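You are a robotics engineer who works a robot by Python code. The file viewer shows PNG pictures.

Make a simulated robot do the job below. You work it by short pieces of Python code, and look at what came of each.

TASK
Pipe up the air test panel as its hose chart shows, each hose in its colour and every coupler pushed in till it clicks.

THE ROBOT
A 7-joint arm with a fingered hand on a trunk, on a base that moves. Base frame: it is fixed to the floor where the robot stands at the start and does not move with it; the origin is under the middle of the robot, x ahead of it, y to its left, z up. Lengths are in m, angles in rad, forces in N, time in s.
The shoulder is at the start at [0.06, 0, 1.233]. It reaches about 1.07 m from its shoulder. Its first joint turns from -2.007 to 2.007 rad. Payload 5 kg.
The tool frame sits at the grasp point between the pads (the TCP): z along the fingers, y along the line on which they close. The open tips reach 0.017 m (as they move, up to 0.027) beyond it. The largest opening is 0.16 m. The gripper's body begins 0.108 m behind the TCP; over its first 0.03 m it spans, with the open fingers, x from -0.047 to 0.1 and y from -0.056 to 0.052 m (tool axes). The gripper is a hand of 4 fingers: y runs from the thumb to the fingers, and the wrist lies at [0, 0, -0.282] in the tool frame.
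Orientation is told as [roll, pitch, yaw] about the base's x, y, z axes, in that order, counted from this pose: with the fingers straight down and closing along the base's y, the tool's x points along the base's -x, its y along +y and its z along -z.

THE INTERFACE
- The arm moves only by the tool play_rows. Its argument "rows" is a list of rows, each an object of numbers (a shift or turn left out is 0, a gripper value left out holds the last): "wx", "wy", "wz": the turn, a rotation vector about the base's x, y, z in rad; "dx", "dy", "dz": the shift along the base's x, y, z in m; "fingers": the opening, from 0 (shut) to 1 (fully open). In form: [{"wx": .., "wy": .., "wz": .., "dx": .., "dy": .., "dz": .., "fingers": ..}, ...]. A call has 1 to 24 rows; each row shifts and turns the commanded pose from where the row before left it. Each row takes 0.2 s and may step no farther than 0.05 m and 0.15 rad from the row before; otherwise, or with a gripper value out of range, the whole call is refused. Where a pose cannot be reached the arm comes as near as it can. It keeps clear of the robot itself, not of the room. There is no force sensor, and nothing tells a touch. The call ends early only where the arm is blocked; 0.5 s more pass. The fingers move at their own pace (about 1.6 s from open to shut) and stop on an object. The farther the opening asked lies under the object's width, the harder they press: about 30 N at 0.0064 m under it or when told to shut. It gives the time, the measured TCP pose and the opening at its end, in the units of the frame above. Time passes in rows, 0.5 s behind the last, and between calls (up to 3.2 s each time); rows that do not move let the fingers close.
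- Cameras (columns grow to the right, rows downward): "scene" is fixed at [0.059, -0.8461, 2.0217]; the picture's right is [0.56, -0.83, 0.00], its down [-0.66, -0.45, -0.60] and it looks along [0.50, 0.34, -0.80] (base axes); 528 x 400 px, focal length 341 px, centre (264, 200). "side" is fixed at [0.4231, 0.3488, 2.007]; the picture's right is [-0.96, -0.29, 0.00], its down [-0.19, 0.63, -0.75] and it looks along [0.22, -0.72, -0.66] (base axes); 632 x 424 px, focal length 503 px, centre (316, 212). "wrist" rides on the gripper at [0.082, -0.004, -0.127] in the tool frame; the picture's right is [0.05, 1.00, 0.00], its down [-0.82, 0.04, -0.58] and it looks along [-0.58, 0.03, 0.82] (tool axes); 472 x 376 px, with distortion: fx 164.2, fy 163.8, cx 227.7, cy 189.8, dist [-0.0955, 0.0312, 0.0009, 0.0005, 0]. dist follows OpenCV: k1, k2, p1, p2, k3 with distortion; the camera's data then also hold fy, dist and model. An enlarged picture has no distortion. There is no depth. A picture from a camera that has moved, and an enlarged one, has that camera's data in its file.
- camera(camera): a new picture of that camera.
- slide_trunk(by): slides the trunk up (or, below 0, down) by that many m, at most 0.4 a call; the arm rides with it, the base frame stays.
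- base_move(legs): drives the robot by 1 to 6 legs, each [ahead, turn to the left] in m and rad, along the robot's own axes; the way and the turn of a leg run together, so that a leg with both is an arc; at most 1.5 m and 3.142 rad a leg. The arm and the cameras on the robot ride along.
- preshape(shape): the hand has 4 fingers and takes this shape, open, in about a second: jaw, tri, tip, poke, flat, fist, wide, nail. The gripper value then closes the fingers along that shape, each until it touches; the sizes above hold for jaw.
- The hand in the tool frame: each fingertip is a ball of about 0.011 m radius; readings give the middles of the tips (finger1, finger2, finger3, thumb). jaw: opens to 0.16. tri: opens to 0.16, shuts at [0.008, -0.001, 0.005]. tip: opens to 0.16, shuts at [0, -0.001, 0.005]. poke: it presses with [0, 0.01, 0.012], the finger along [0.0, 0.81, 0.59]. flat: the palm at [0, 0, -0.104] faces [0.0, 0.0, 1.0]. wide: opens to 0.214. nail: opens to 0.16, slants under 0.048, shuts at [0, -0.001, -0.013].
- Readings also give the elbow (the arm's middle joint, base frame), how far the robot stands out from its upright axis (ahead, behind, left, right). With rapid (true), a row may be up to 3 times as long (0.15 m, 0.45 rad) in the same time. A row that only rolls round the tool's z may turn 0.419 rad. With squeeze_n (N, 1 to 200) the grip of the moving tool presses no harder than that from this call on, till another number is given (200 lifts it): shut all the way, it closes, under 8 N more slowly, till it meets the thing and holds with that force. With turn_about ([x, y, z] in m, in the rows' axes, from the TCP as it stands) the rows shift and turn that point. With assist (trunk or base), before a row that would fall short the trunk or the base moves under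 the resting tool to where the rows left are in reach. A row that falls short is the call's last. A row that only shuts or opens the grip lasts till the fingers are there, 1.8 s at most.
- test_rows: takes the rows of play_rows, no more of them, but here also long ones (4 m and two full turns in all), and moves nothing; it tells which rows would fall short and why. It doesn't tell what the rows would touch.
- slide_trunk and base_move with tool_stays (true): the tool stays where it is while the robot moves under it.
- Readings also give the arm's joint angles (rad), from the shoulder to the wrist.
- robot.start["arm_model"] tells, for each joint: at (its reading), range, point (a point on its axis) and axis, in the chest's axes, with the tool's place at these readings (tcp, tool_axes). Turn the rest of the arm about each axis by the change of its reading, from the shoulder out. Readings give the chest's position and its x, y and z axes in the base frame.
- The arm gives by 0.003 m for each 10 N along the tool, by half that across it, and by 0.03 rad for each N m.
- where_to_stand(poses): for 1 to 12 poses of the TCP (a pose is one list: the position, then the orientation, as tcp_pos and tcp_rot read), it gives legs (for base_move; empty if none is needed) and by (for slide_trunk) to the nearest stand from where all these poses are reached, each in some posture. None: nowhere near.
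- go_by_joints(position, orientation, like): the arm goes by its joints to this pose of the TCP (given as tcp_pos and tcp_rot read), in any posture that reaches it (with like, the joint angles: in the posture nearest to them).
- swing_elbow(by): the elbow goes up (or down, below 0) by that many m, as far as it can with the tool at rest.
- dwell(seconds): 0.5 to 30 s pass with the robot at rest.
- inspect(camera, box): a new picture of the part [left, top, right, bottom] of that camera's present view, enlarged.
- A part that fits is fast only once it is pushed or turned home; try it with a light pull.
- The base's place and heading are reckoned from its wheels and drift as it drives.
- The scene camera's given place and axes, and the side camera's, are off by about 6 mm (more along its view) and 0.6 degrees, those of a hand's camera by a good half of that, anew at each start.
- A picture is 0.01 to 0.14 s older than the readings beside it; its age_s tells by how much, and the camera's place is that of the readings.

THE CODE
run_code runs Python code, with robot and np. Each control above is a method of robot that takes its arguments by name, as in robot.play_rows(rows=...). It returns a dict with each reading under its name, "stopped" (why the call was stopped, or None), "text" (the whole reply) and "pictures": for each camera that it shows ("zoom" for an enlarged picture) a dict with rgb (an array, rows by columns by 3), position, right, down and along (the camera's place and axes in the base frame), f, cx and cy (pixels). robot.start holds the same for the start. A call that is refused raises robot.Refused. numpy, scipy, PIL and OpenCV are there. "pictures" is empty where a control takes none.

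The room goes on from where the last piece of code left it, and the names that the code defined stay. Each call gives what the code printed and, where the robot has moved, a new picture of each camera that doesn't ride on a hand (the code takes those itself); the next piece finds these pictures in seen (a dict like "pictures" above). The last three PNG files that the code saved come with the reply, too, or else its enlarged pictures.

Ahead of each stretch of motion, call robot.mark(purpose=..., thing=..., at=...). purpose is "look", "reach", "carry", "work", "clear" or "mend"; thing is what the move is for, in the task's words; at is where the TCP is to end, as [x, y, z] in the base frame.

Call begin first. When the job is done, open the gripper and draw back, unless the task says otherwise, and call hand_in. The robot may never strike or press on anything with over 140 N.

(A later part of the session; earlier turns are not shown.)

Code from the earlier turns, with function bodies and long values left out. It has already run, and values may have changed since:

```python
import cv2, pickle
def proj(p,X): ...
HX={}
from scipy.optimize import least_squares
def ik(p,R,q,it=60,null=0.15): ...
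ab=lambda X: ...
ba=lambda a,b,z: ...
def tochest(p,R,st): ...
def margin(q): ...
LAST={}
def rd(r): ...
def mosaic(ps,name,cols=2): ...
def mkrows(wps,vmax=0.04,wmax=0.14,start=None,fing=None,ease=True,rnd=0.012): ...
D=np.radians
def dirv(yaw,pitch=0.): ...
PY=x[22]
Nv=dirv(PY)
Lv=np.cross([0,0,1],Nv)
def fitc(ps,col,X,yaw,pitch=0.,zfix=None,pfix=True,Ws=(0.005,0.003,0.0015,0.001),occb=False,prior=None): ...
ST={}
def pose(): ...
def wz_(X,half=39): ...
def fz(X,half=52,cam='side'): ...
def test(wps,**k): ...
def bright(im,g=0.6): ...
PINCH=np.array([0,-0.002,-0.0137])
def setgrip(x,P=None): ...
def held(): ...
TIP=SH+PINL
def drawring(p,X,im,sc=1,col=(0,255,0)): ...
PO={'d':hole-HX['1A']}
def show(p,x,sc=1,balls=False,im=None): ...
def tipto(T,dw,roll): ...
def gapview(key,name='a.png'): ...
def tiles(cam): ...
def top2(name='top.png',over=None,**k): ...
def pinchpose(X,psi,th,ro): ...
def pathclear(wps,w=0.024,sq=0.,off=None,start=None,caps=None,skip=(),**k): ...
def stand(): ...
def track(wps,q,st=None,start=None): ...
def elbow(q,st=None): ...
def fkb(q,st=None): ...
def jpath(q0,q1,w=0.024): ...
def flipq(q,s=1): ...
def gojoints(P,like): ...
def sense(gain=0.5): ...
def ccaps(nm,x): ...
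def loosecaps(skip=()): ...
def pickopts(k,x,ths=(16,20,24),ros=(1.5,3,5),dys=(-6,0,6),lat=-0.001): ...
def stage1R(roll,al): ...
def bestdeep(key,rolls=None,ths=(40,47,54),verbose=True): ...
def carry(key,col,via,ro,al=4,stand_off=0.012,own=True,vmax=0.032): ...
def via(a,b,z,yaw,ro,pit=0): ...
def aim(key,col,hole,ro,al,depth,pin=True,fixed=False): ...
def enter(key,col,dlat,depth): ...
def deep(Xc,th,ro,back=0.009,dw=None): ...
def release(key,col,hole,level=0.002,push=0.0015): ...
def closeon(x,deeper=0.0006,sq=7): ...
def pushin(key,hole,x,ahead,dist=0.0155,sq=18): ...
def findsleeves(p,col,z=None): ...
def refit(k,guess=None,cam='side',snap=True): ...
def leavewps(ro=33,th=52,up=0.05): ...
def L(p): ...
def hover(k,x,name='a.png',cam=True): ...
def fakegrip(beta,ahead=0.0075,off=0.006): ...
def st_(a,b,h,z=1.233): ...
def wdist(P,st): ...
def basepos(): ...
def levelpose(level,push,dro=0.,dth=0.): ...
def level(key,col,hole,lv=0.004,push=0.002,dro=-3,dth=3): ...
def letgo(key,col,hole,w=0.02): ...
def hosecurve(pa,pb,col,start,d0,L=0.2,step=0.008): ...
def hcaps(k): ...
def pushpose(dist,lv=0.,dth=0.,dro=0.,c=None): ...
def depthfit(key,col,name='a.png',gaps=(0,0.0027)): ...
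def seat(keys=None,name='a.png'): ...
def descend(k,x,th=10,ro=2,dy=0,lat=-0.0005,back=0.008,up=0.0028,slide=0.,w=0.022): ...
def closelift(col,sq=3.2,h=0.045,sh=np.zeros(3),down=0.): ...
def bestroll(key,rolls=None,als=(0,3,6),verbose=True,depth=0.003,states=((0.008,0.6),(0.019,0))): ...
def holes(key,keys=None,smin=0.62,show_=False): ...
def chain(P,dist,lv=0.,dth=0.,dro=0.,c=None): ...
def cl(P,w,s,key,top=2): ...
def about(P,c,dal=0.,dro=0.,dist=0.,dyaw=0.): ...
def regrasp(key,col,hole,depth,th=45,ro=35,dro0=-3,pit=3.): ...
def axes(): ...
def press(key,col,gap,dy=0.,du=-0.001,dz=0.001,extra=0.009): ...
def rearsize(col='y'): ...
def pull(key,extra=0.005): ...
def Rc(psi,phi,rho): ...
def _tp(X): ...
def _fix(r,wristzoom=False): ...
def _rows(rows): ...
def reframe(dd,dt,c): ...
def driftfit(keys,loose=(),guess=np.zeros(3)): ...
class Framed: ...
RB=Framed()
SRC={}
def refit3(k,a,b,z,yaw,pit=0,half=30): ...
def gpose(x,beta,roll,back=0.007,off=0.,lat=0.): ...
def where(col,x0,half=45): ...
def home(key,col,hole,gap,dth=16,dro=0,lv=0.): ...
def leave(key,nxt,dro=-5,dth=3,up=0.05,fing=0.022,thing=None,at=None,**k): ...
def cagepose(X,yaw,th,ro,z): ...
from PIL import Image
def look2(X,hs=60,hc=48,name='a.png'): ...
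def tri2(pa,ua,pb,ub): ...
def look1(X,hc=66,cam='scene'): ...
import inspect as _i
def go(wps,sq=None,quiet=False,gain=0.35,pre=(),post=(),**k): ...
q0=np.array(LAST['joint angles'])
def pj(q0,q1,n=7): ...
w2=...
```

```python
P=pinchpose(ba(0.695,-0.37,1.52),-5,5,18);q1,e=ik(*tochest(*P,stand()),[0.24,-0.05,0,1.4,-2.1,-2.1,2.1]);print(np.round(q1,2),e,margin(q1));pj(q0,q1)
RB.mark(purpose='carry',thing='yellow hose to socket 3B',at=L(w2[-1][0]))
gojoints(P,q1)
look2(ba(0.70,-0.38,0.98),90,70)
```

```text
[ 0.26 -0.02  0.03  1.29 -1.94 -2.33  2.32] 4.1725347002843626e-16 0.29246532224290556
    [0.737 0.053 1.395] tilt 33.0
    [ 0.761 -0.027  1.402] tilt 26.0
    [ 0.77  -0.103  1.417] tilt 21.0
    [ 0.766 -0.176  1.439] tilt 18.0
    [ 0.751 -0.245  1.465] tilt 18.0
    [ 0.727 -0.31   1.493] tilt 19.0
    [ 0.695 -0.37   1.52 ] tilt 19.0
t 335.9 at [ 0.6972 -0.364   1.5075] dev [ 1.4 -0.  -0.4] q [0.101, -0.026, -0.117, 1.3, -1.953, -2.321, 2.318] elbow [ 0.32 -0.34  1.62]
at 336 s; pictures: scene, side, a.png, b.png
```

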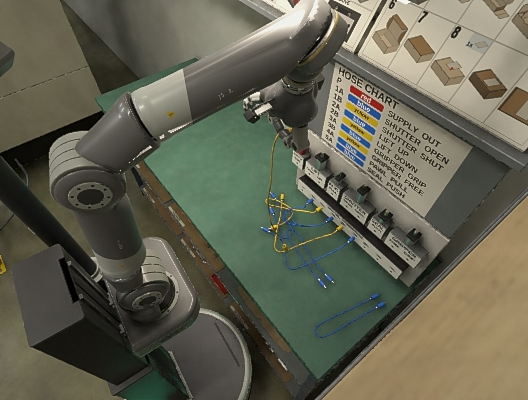

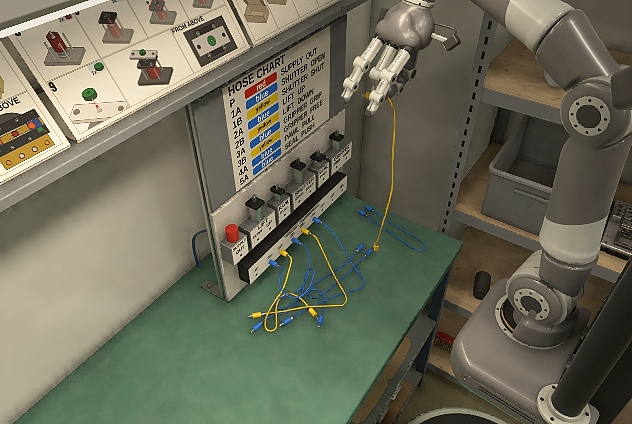

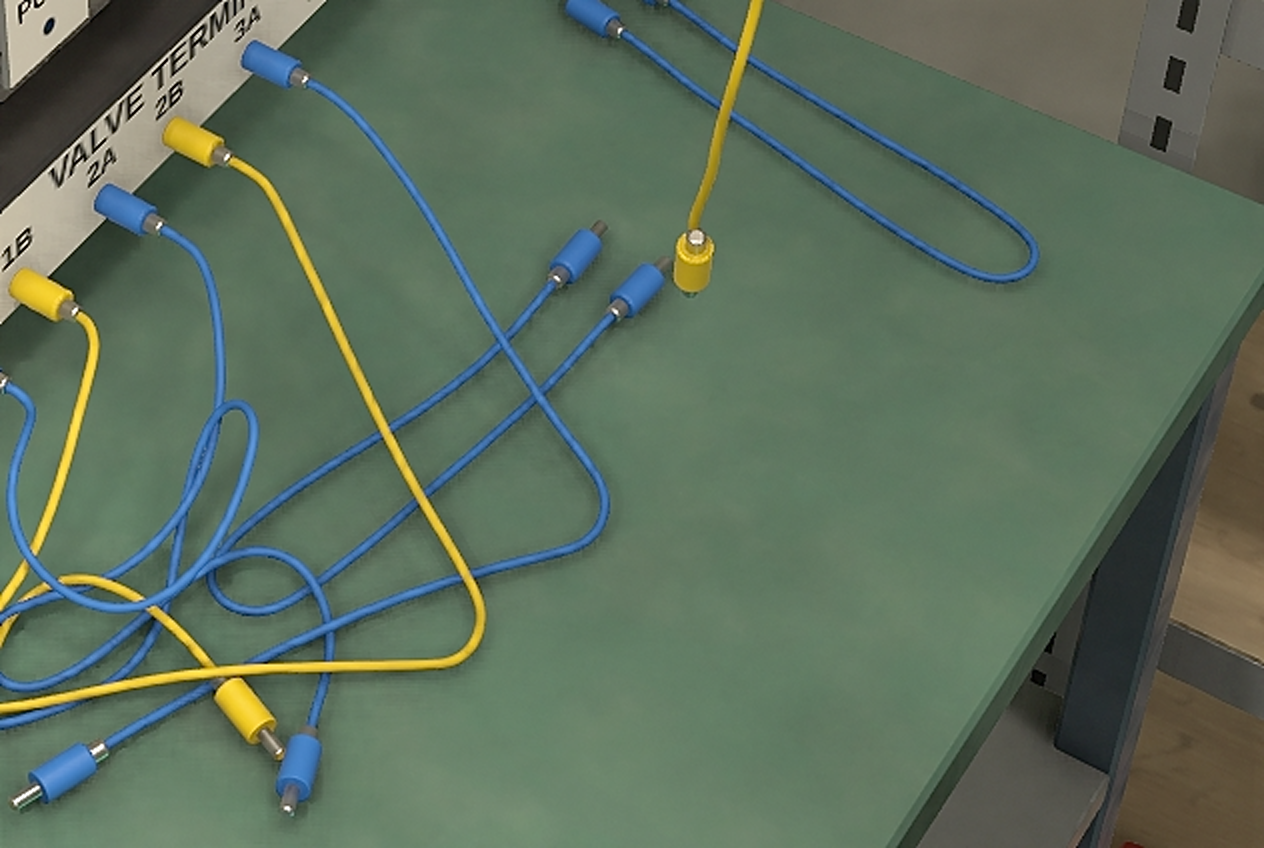

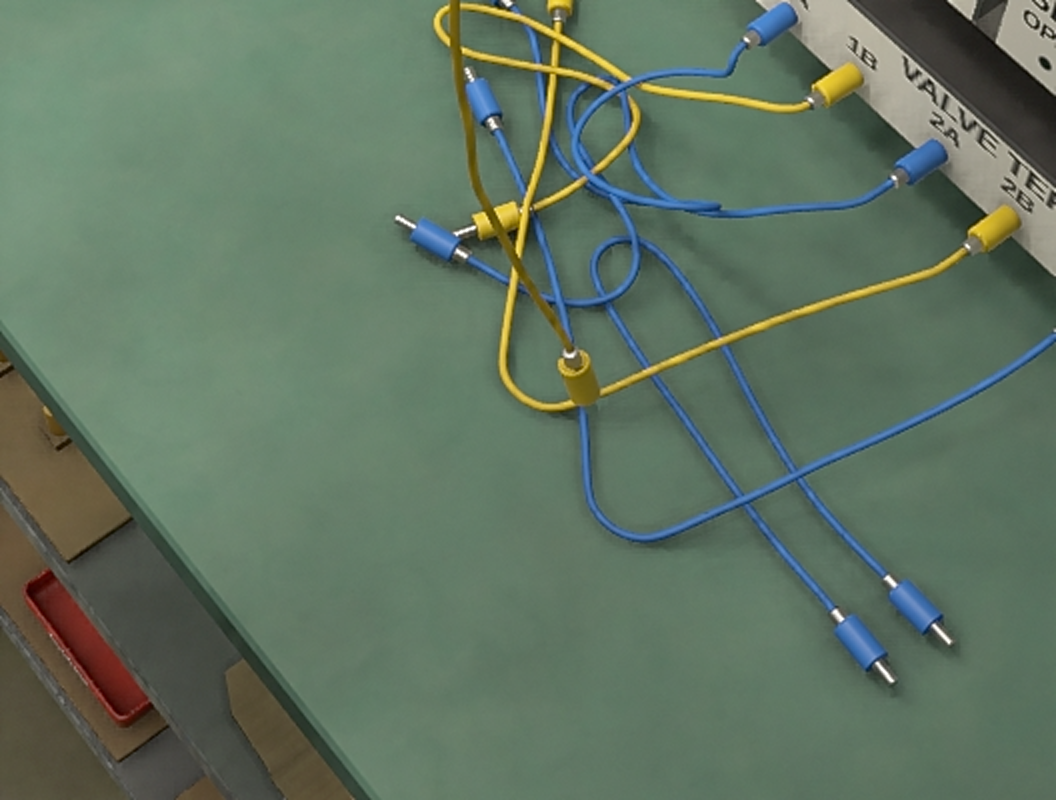

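```python
X=ba(0.70,-0.38,0.98)
for i in range(2):
    pa=fz(X,90);pb=fz(X,70,'scene')
    Image.fromarray(np.hstack([bright(pa['rgb'],.8)[:400],bright(pb['rgb'],.8)])).save('ab'[i]+'.png')
print(ab(tri2(pa,(347,131),pb,(289,190))))
```

```text
[ 0.7018 -0.4113  1.0419]
at 340 s; pictures: a.png, b.png
```

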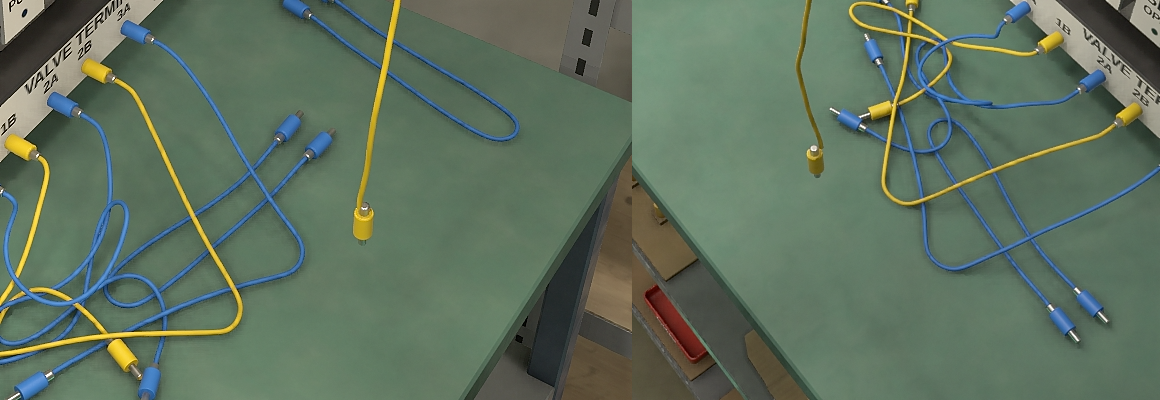

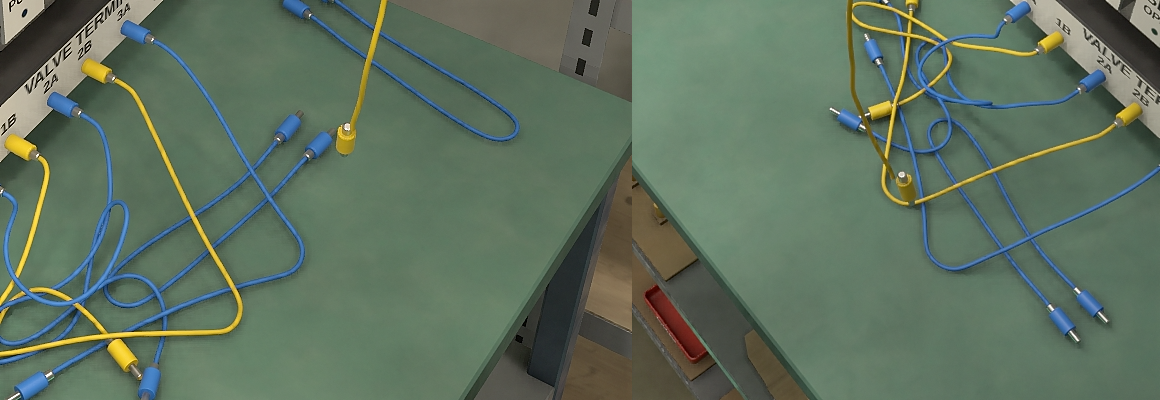

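```python
w2=[pinchpose(ba(0.69,-0.39,1.375),-5,6,19)+(0.03,),pinchpose(ba(0.685,-0.45,1.32),-6,6,19)+(0.022,),pinchpose(ba(0.685,-0.57,1.20),-10,8,20),pinchpose(ba(0.745,-0.62,1.10),-6,12,24),pinchpose(ba(0.85,-0.60,0.99),0,20,30),tipto(HX['3B']-0.022*Nv,Nv,D(35))+(0.016,)]
pathclear(w2,w=0.001,sq=1);r=test(w2,vmax=0.032);print(track(w2,np.array(LAST['joint angles']),start=pose()))
if 'every row' in r['text']:
    go(w2,vmax=0.032,post=[{}])
    look2(ba(0.80,-0.52,0.92),80,70)
    r=RB.camera(camera='wrist');Image.fromarray(cv2.resize(bright(r['pictures']['wrist']['rgb'],.7),None,fx=2,fy=2,interpolation=cv2.INTER_CUBIC)).save('c.png')
```

```text
clear 94 [(9.9, 65, 'wrist', 'rack'), (38.8, 93, 'front', 'terminal'), (49.9, 93, 'front', 'shutter'), (51.9, 93, 'finger', '3A')]
10 rows: every row is in reach
(array([ 0.3377,  0.9609, -0.3105,  1.5092, -1.6196, -1.3094,  0.674 ]), np.float64(0.0), np.float64(0.21), np.float64(0.12))
rows 30 t 350.5 at [ 0.8909 -0.5463  0.942 ] dev mm [ 0.7 -1.7 -0.9] [-0.006 -0.004 -0.001] w 0.0001 q [0.476, 0.932, -0.106, 1.522, -1.813, -1.176, 0.677]
at 351 s; pictures: scene, side, a.png, b.png, c.png
```

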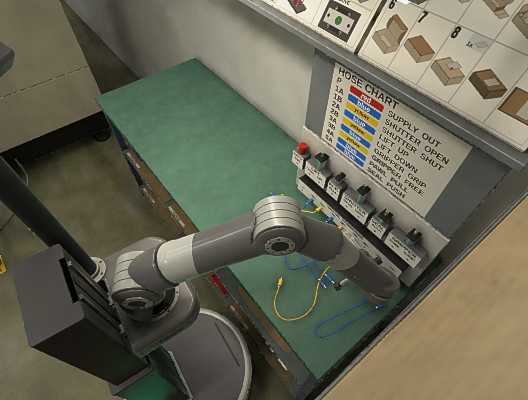

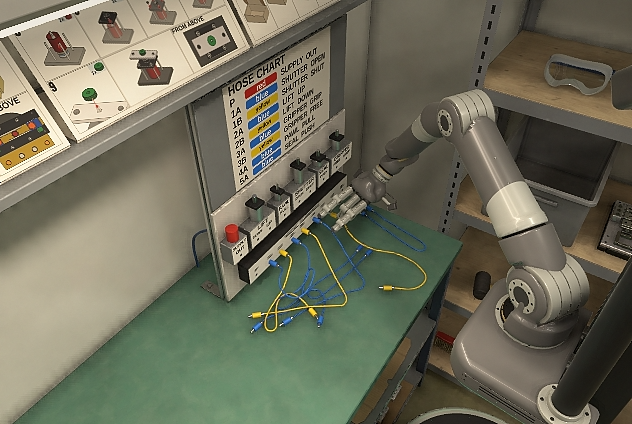

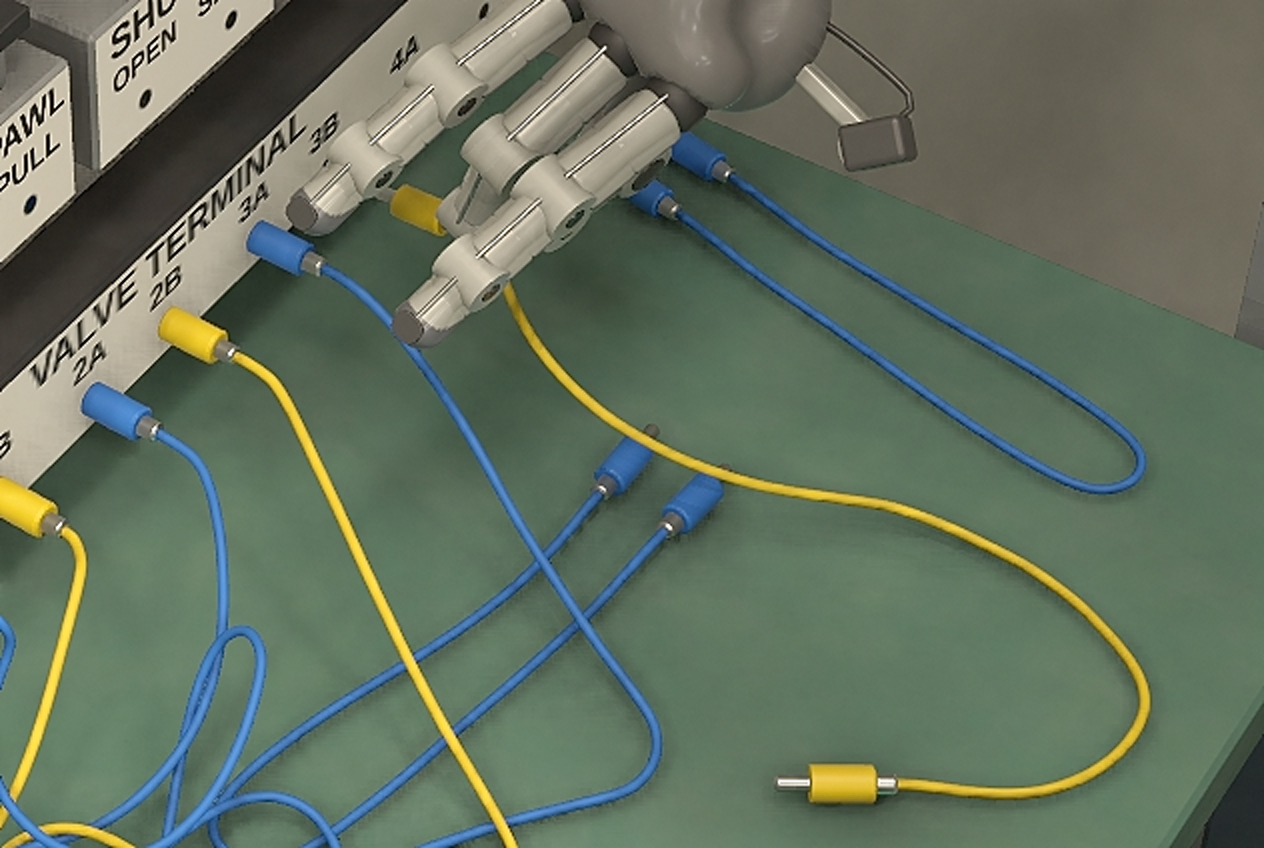

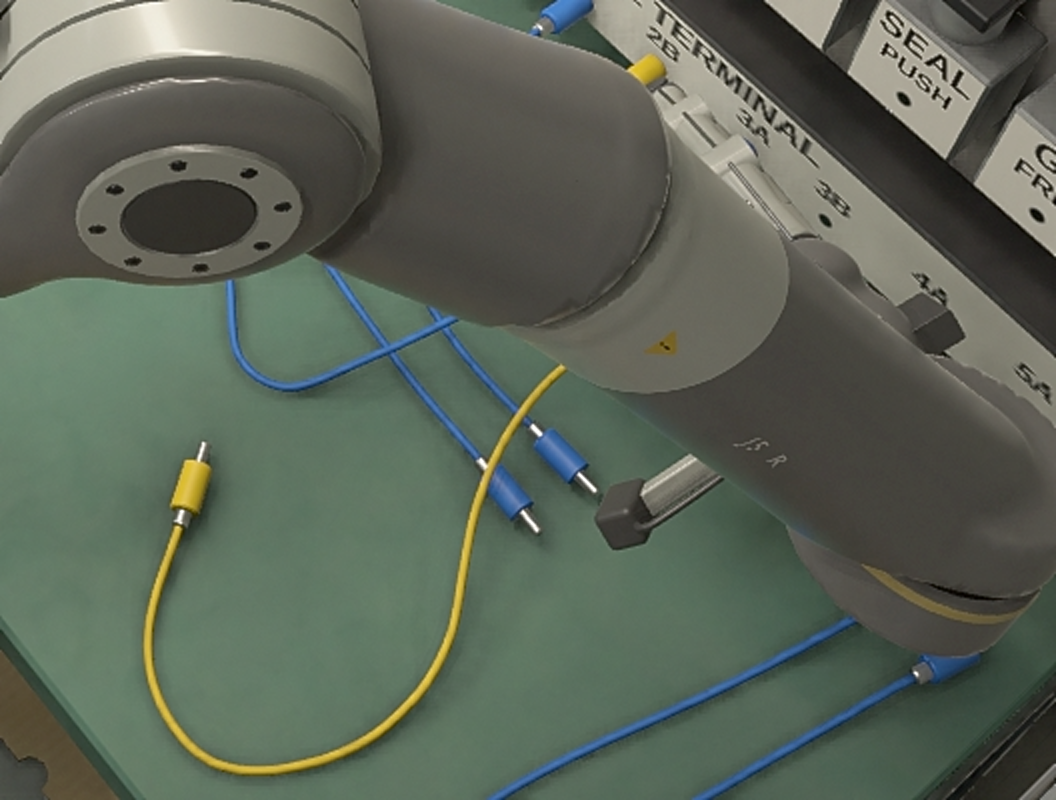

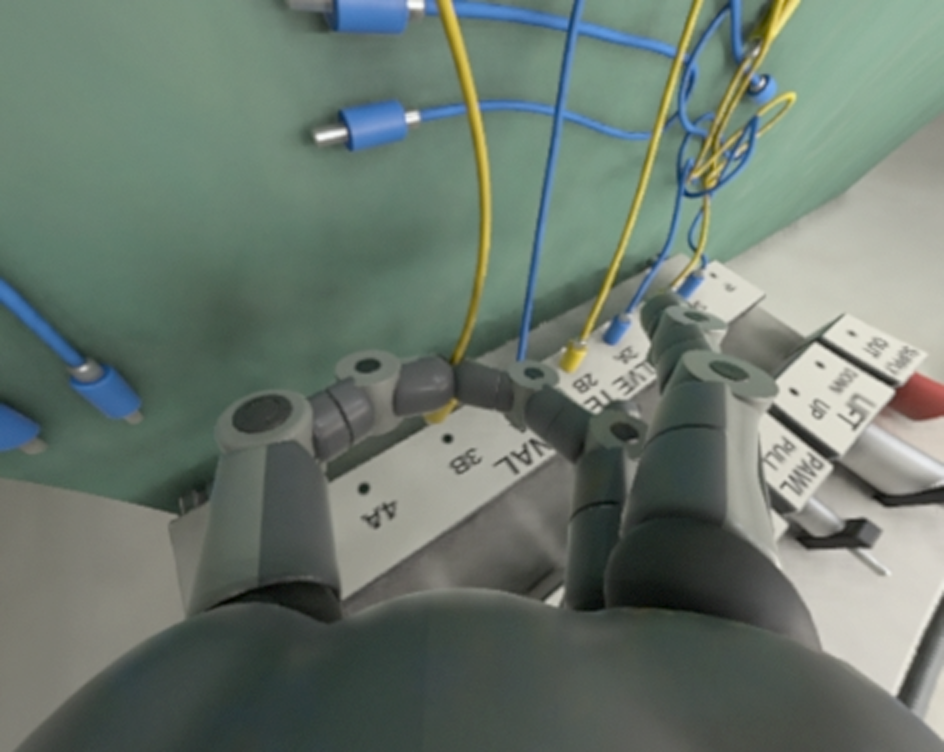

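```python
def shifted(p_,d): 
    o=dict(p_);o['position']=np.array(p_['position'])+d;return o
def crop(im,p_,X,sc,w=272,h=376):
    u,v=(proj(p_,X)*sc).astype(int);H,W=im.shape[:2];u=min(max(u,w),W-w);v=min(max(v,h),H-h);return im[v-h:v+h,u-w:u+w]
def caged(key,col,cams=('side',),x0=None,own=True,tailsd=0.002,Ws=(0.004,0.002,0.0012,0.0008),name='a.png',usew=True):
    hole=holes(key,'self' if own else None);x0=held() if x0 is None else x0;p,R=pose();q=wz_(x0[:3]+0.005*dirv(x0[3],x0[4]),30)
    ps=[shifted(fz(x0[:3],52 if c=='side' else 44,c),PO['d']) for c in cams]
    t0=x0[:3]-0.02*dirv(x0[3],x0[4]);pr=lambda y:(y[:3]-0.02*dirv(y[3],y[4])-t0)/tailsd
    x,n,e=fitc(([q] if usew else [])+ps,col,x0[:3],x0[3],x0[4],occb=True,pfix=False,prior=pr,Ws=Ws)
    d=dirv(x[3],x[4]);tip=x[:3]+TIP*d;dt=R.T@d;cc=R.T@(x[:3]-p)
    print('in hand',np.round(1000*cc,1),'tail',np.round(1000*(cc-0.02*dt),1),'beta',round(np.degrees(np.arctan2(dt[2],-dt[0])),1),'skew',round(np.degrees(np.arcsin(dt[1])),1),'| yaw',round(np.degrees(x[3]-PY),1),'pitch',round(np.degrees(x[4]),1),'tip from hole',np.round(1000*ab(tip-hole),1),n,round(e,2))
    ims=[crop(drawring(q,hole,bright(show(q,x,2),.6),2),q,x[:3],2)]+[crop(drawring(s,hole,bright(show(s,x,4),.7),4),s,tip,4) for s in ps]
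    mosaic(ims,name,3);return x,hole,tip
x,hole,tip=caged('3B','y')
```

```text
holes [('PULL', 0.18), ('OPEN', 0.04), ('SHUT', 0.16), ('4A', 0.99), ('5A', 0.16), ('3B', 0.99)] err 0.03 off [ 1.3  1.  -1.9]
in hand [-30.2  -1.8   8.3] tail [-11.9   0.1   0.4] beta 23.2 skew -5.5 | yaw -3.9 pitch -4.0 tip from hole [-21.6  -2.6  -3.8] 71 0.22
at 351 s; pictures: a.png
```

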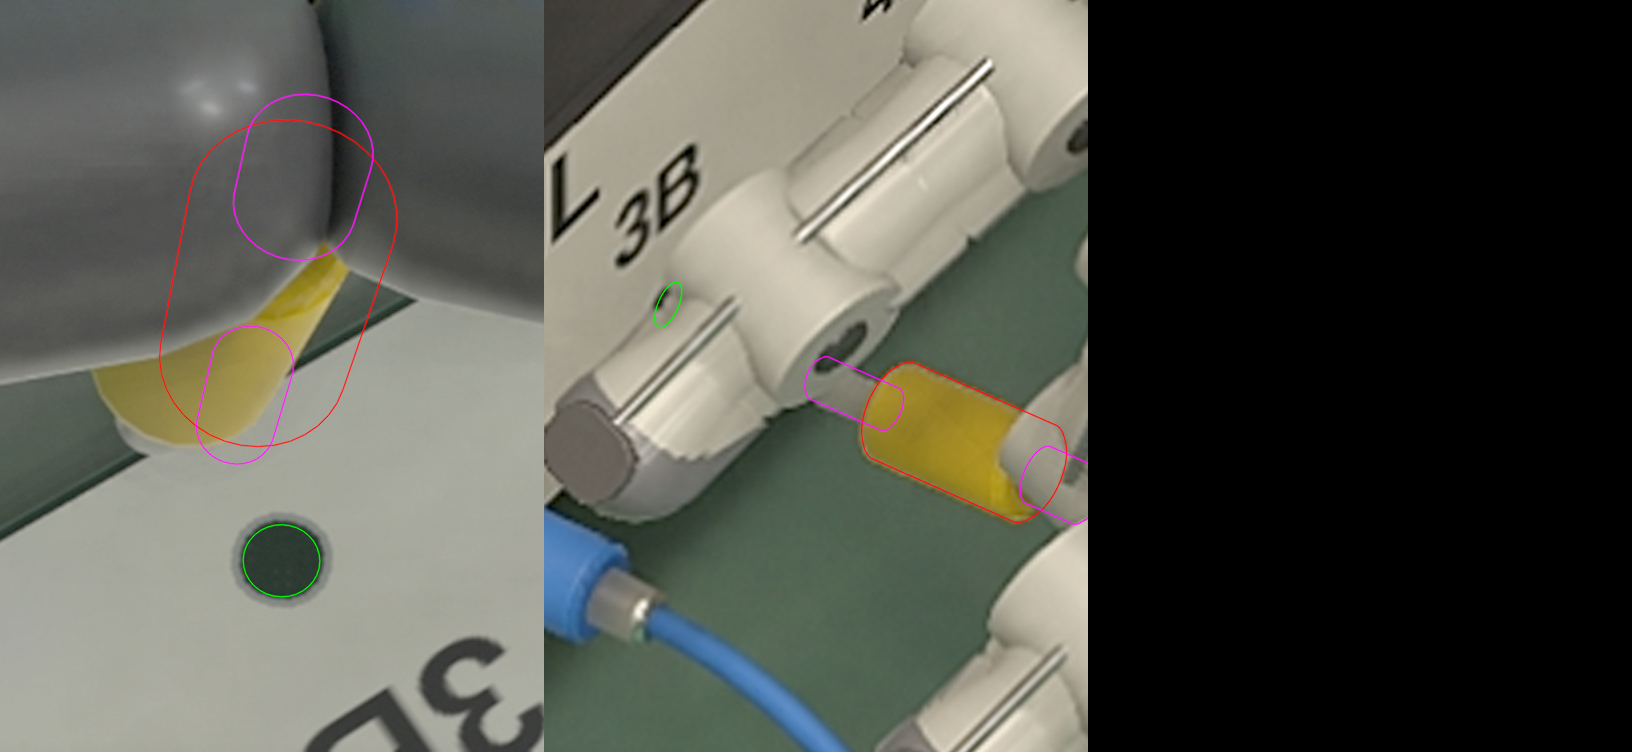

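```python
def gx(be,sk,tail=(-0.011,0,-0.001)):
    p,R=pose();d=np.array([-np.cos(D(be))*np.cos(D(sk)),np.sin(D(sk)),np.sin(D(be))*np.cos(D(sk))]);dw=R@d
    return np.r_[p+R@(np.array(tail)+0.02*d),np.arctan2(dw[1],dw[0]),np.arcsin(dw[2])]
x,hole,tip=caged('3B','y',x0=gx(22,-13,(-0.011,-0.001,-0.001)),tailsd=0.004)
```

```text
holes [('PULL', 0.18), ('OPEN', 0.04), ('SHUT', 0.16), ('4A', 0.99), ('5A', 0.16), ('3B', 0.99)] err 0.0 off [ 1.3  1.  -1.9]
in hand [-31.8  -5.4   9.8] tail [-13.8  -0.9   2.2] beta 22.9 skew -13.0 | yaw -10.2 pitch -8.1 tip from hole [-20.1  -7.6  -8.2] 100 0.35
at 351 s; pictures: a.png
```

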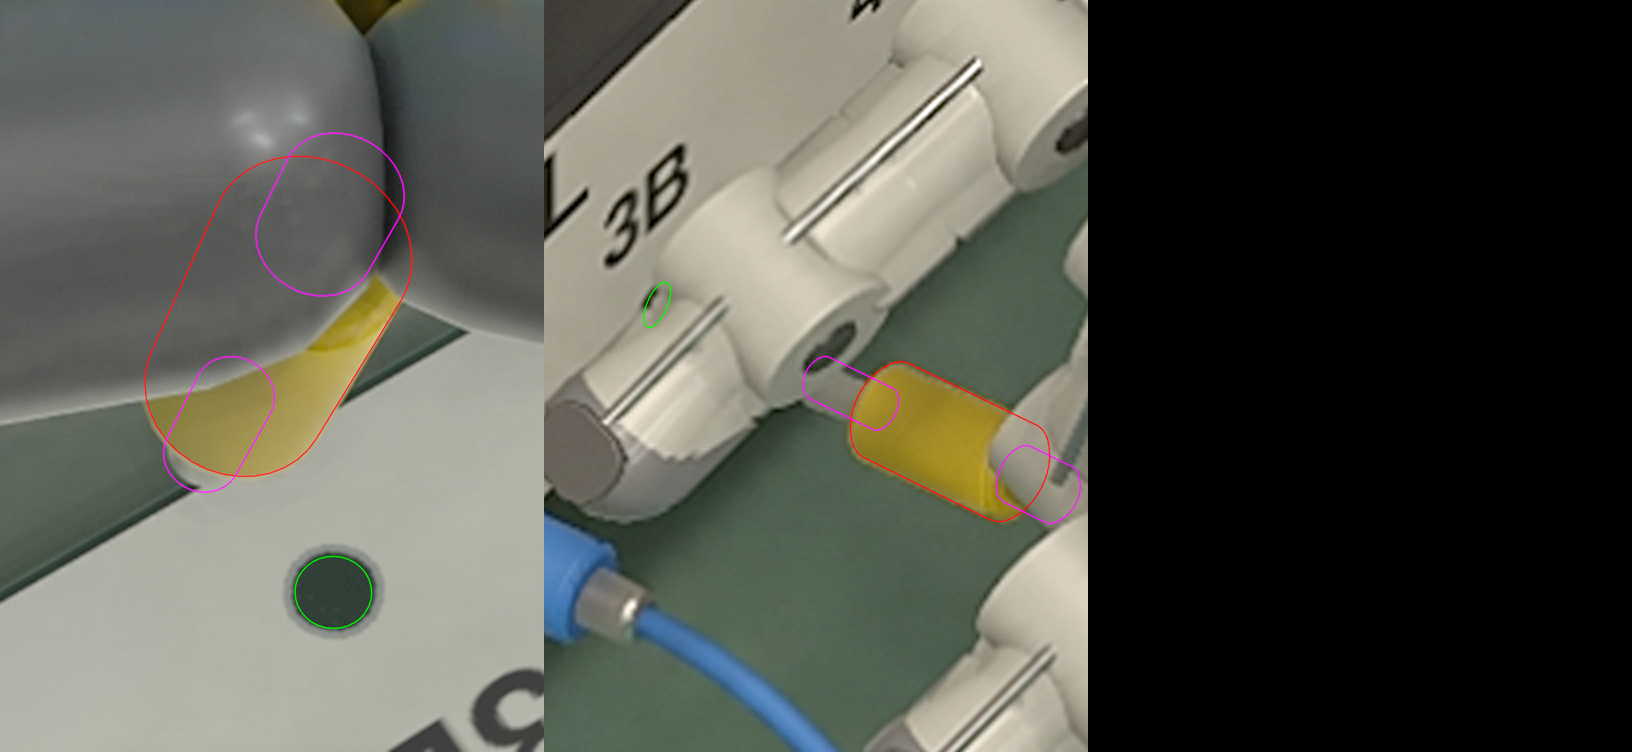

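```python
setgrip(x)
P=tipto(hole-0.007*Nv,dirv(PY,D(2)),D(33));print(cl(P,0.001,1,'3B',3))
go([P+(0.006,)],gain=0,wmax=0.07,post=[{}])
x,hole,tip=caged('3B','y',tailsd=0.003)
```

```text
[(46.6, 'thumb', 'terminal'), (49.3, 'finger', '3A'), (51.3, 'front', 'terminal')]
rows 7 t 352.3 at [ 0.9033 -0.549   0.9401] dev mm [-1.  -0.6 -0.3] [ 0.002 -0.001 -0.004] w 0.0001 q [0.543, 0.981, -0.037, 1.463, -1.801, -1.216, 0.445]
holes [('PULL', 0.03), ('OPEN', 0.15), ('SHUT', 0.18), ('4A', 0.99), ('5A', 0.15), ('3B', 0.95)] err 0.09 off [ 2.9  1.5 -1.7]
in hand [-31.6  -6.1  10.8] tail [-13.3  -4.9   2.9] beta 23.5 skew -3.5 | yaw 8.4 pitch 6.7 tip from hole [-8.5  3.   0.6] 58 0.51
at 352 s; pictures: scene, side, a.png
```

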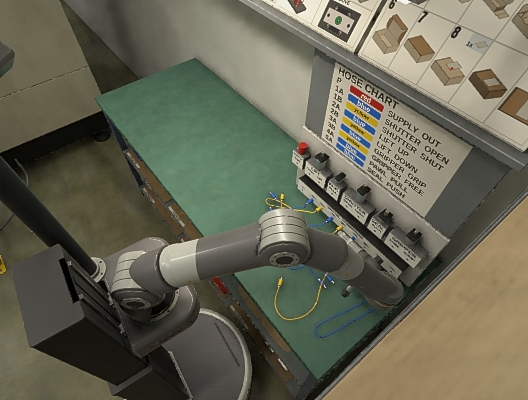

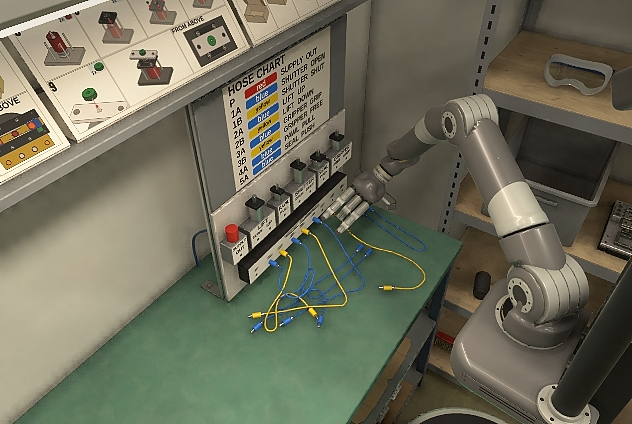

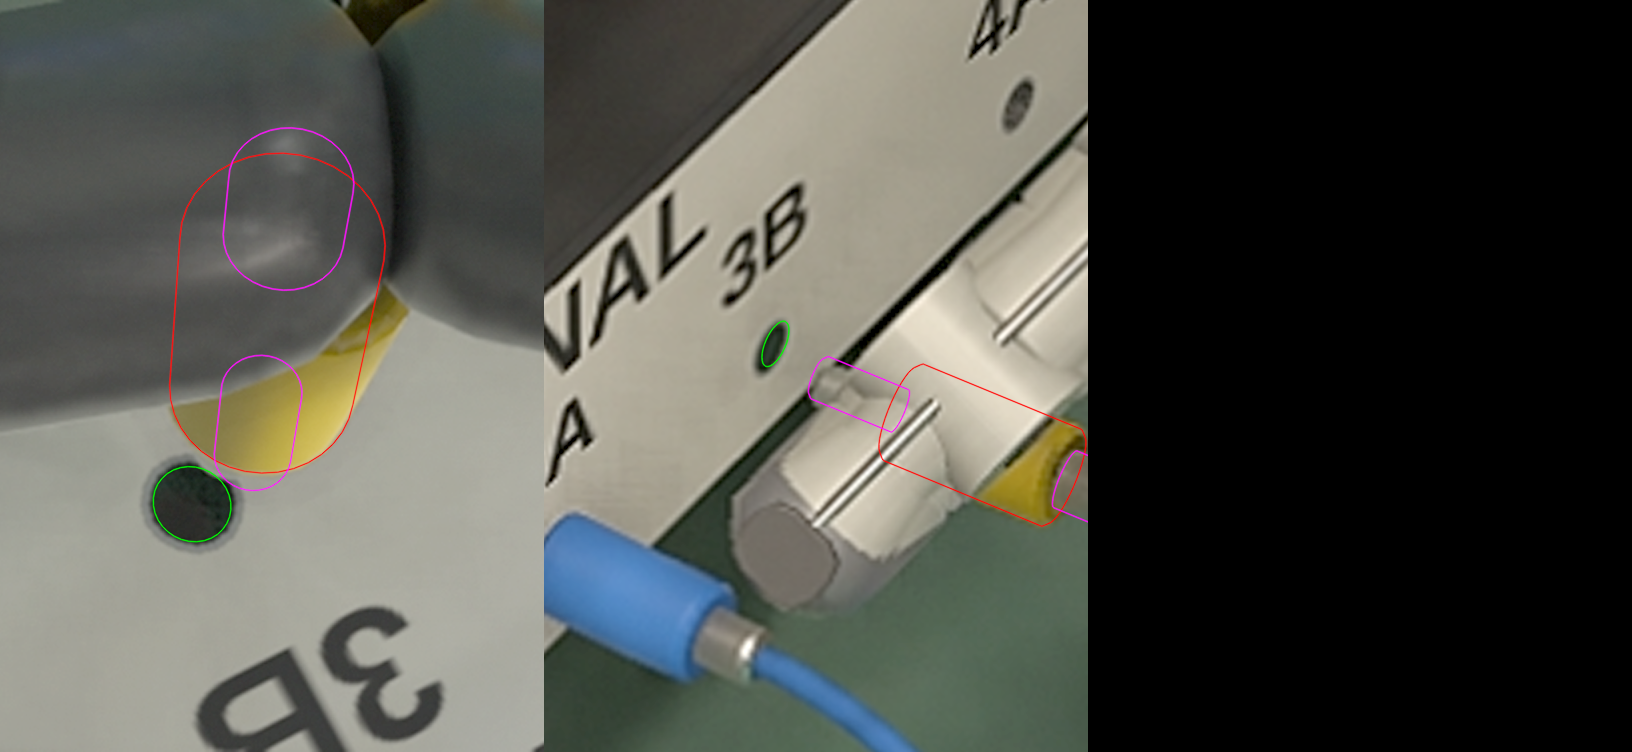

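```python
PO['d']=ba(0.0013,0.001,-0.0019)
x,hole,tip=caged('3B','y',x0=gx(23,-14.5,(-0.0138,-0.0009,0.0022)),tailsd=0.0005,Ws=(0.0015,0.001,0.0008))
q=wz_(x[:3]+0.012*Nv,20);Image.fromarray(cv2.resize(bright(q['rgb'],.7),None,fx=2,fy=2,interpolation=cv2.INTER_CUBIC)).save('b.png')
```

```text
holes [('PULL', 0.03), ('OPEN', 0.14), ('SHUT', 0.18), ('4A', 0.99), ('5A', 0.15), ('3B', 0.95)] err 0.09 off [ 2.8  1.4 -1.7]
in hand [-31.5  -4.9  10.3] tail [-13.7  -0.7   2.2] beta 24.5 skew -11.8 | yaw 1.8 pitch 1.4 tip from hole [-8.6  1.1 -0.7] 59 0.36
at 352 s; pictures: a.png, b.png
```

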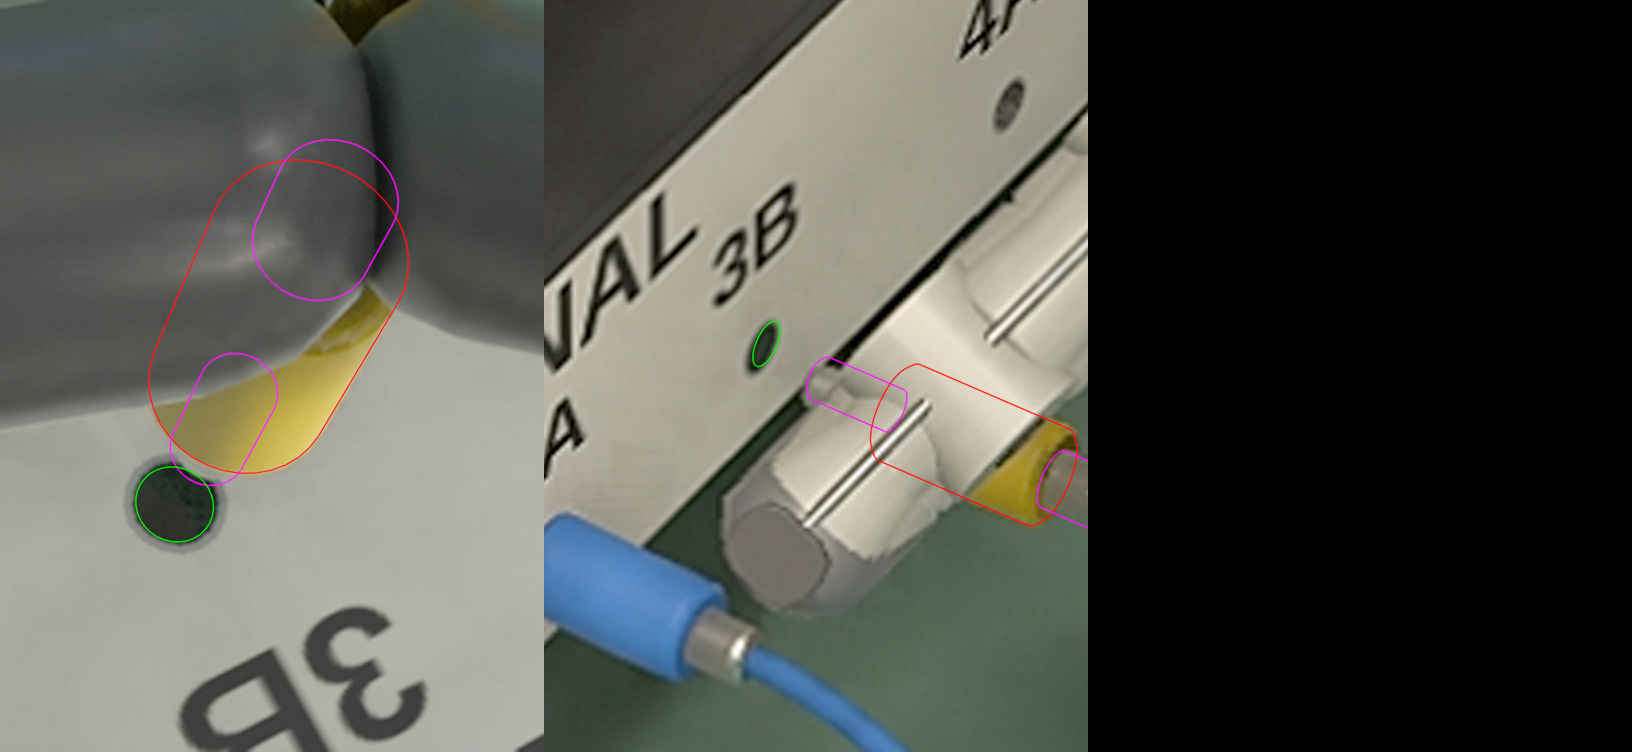

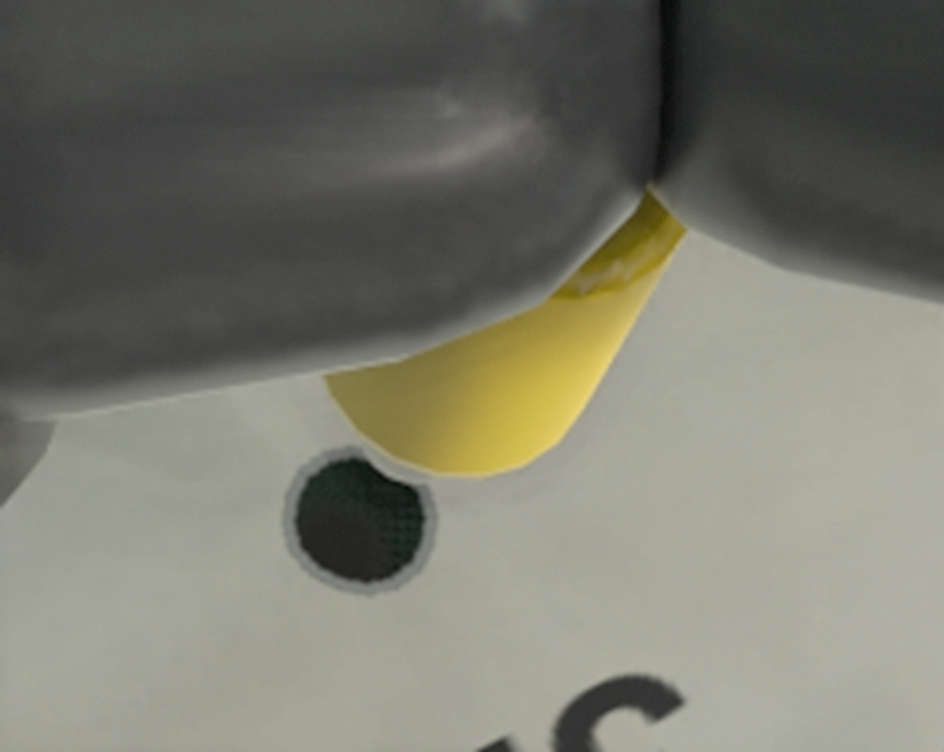

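```python
setgrip(x);p,R=pose()
go([(p+ba(0.0064,-0.0010,0.0010),R,0.003)],gain=0,ease=False,post=[{}])
x,hole,tip=caged('3B','y',x0=gx(24.5,-12.3,(-0.0137,-0.0007,0.0022)),tailsd=0.0005,Ws=(0.0015,0.001,0.0008),own=False)
q=wz_(x[:3]+0.012*Nv,20);Image.fromarray(cv2.resize(bright(q['rgb'],.7),None,fx=2,fy=2,interpolation=cv2.INTER_CUBIC)).save('b.png')
```

```text
rows 4 t 353.4 at [ 0.9097 -0.55    0.9411] dev mm [-2.3  0.4  0.6] [ 0.001 -0.001  0.004] w 0.0001 q [0.538, 0.991, -0.037, 1.433, -1.808, -1.229, 0.466]
holes [('PULL', 0.03), ('OPEN', 0.02), ('SHUT', 0.29), ('4A', 0.84), ('5A', 0.44)] err 0.01 off [ 3.   0.1 -1.7]
in hand [-31.5  -4.8  10.2] tail [-13.8  -0.6   1.9] beta 24.9 skew -12.0 | yaw 1.9 pitch 0.9 tip from hole [-2.4  1.4  0.2] 57 0.59
at 353 s; pictures: scene, side, a.png, b.png
```

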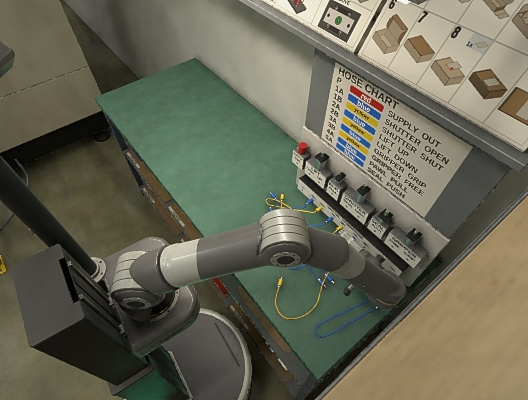

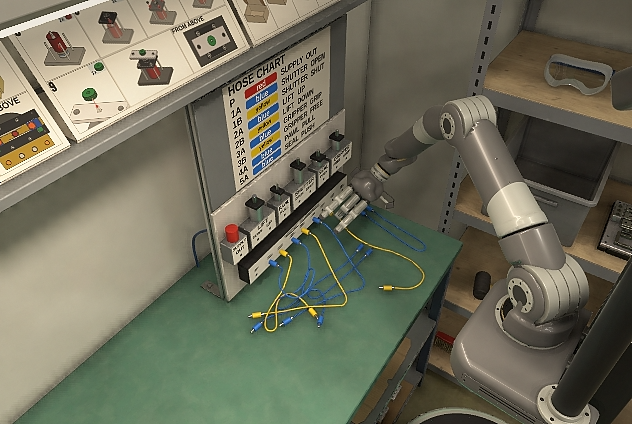

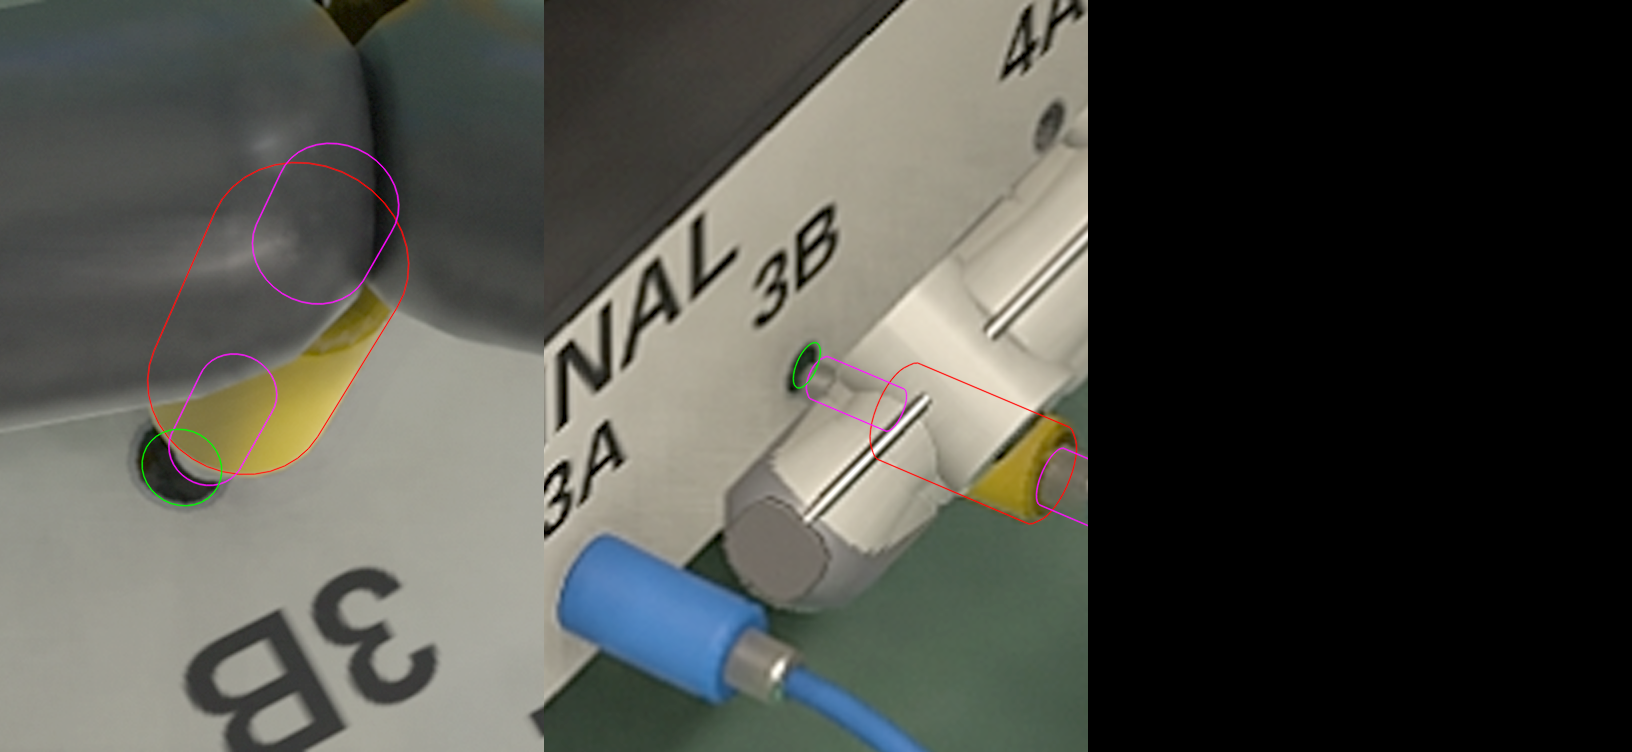

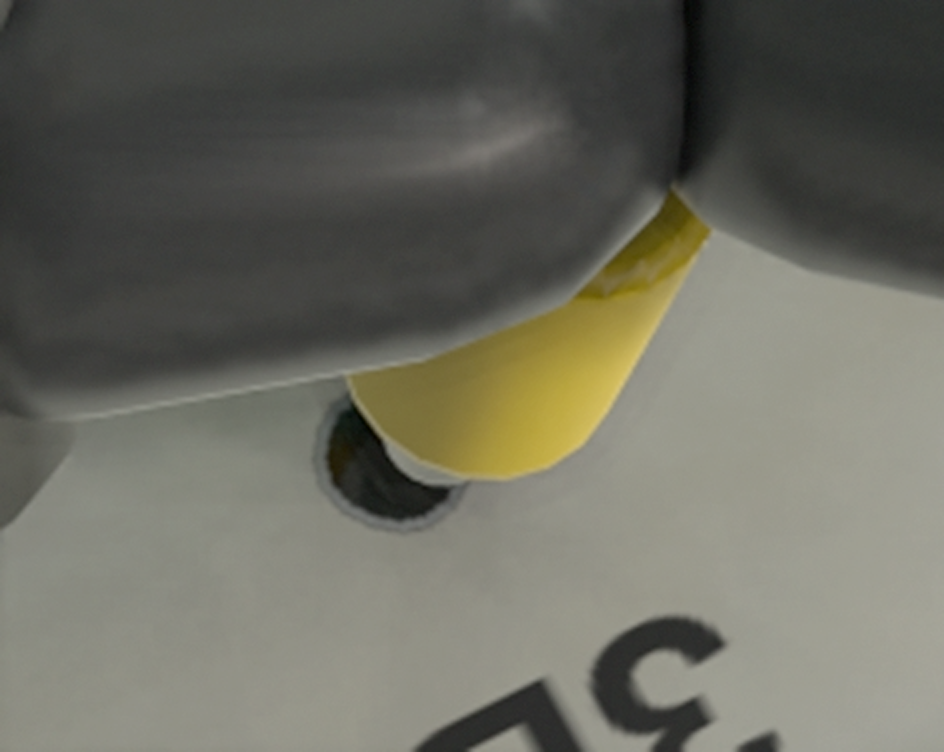

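```python
def latcorr(q,tip,hole,depths=(-0.002,-0.003,-0.004),duv=(0,0)):
    uv=proj(q,tip)+np.array(duv)
    for dp in depths:
        s=least_squares(lambda y:proj(q,hole+dp*Nv+y[0]*Lv+[0,0,y[1]])-uv,[0,0],x_scale=1e-3);print('if depth',round(dp*1000,1),'tip is off by b,z',np.round(1000*s.x,2))
q=wz_(x[:3]+0.005*Nv,30)
latcorr(q,tip,hole,duv=(0,-2))
print(ab(ST['meas'][0]),np.round(proj(q,tip)*2),np.round(proj(q,hole)*2))
```

```text
if depth -2.0 tip is off by b,z [ 1.73 -0.16]
if depth -3.0 tip is off by b,z [1.32 0.09]
if depth -4.0 tip is off by b,z [0.91 0.34]
[ 0.9074 -0.5496  0.9417] [431. 451.] [407. 467.]
at 353 s; pictures: 1766_zoom.png
```

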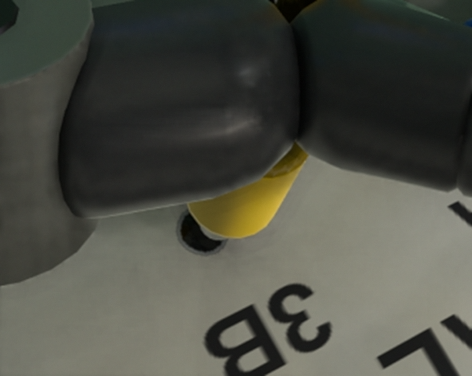

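```python
p,R=pose();RB.mark(purpose='work',thing='yellow coupler into socket 3B',at=L(p+0.012*Nv))
go([(p+ba(0.001,-0.0015,0),R,0.0015),(p+ba(0.005,-0.0015,0),R,0.002)],gain=0,ease=False,post=[{}])
x,hole,tip=caged('3B','y',x0=gx(24.5,-12.3,(-0.0137,-0.0007,0.0022)),tailsd=0.0005,Ws=(0.0015,0.001,0.0008),own=False)
q=wz_(x[:3]+0.012*Nv,20);Image.fromarray(cv2.resize(bright(q['rgb'],.7),None,fx=2,fy=2,interpolation=cv2.INTER_CUBIC)).save('b.png')
```

```text
rows 5 t 354.5 at [ 0.9147 -0.5515  0.9411] dev mm [-1.1 -1.   0.1] [ 0.002 -0.001  0.005] w 0.0001 q [0.536, 1.002, -0.038, 1.408, -1.81, -1.237, 0.483]
no holes
in hand [-30.7  -4.8   9.7] tail [-13.1  -0.8   1.1] beta 26.1 skew -11.5 | yaw 3.0 pitch 0.2 tip from hole [ 1.7  0.1 -0.1] 57 0.61
at 355 s; pictures: scene, side, a.png, b.png
```

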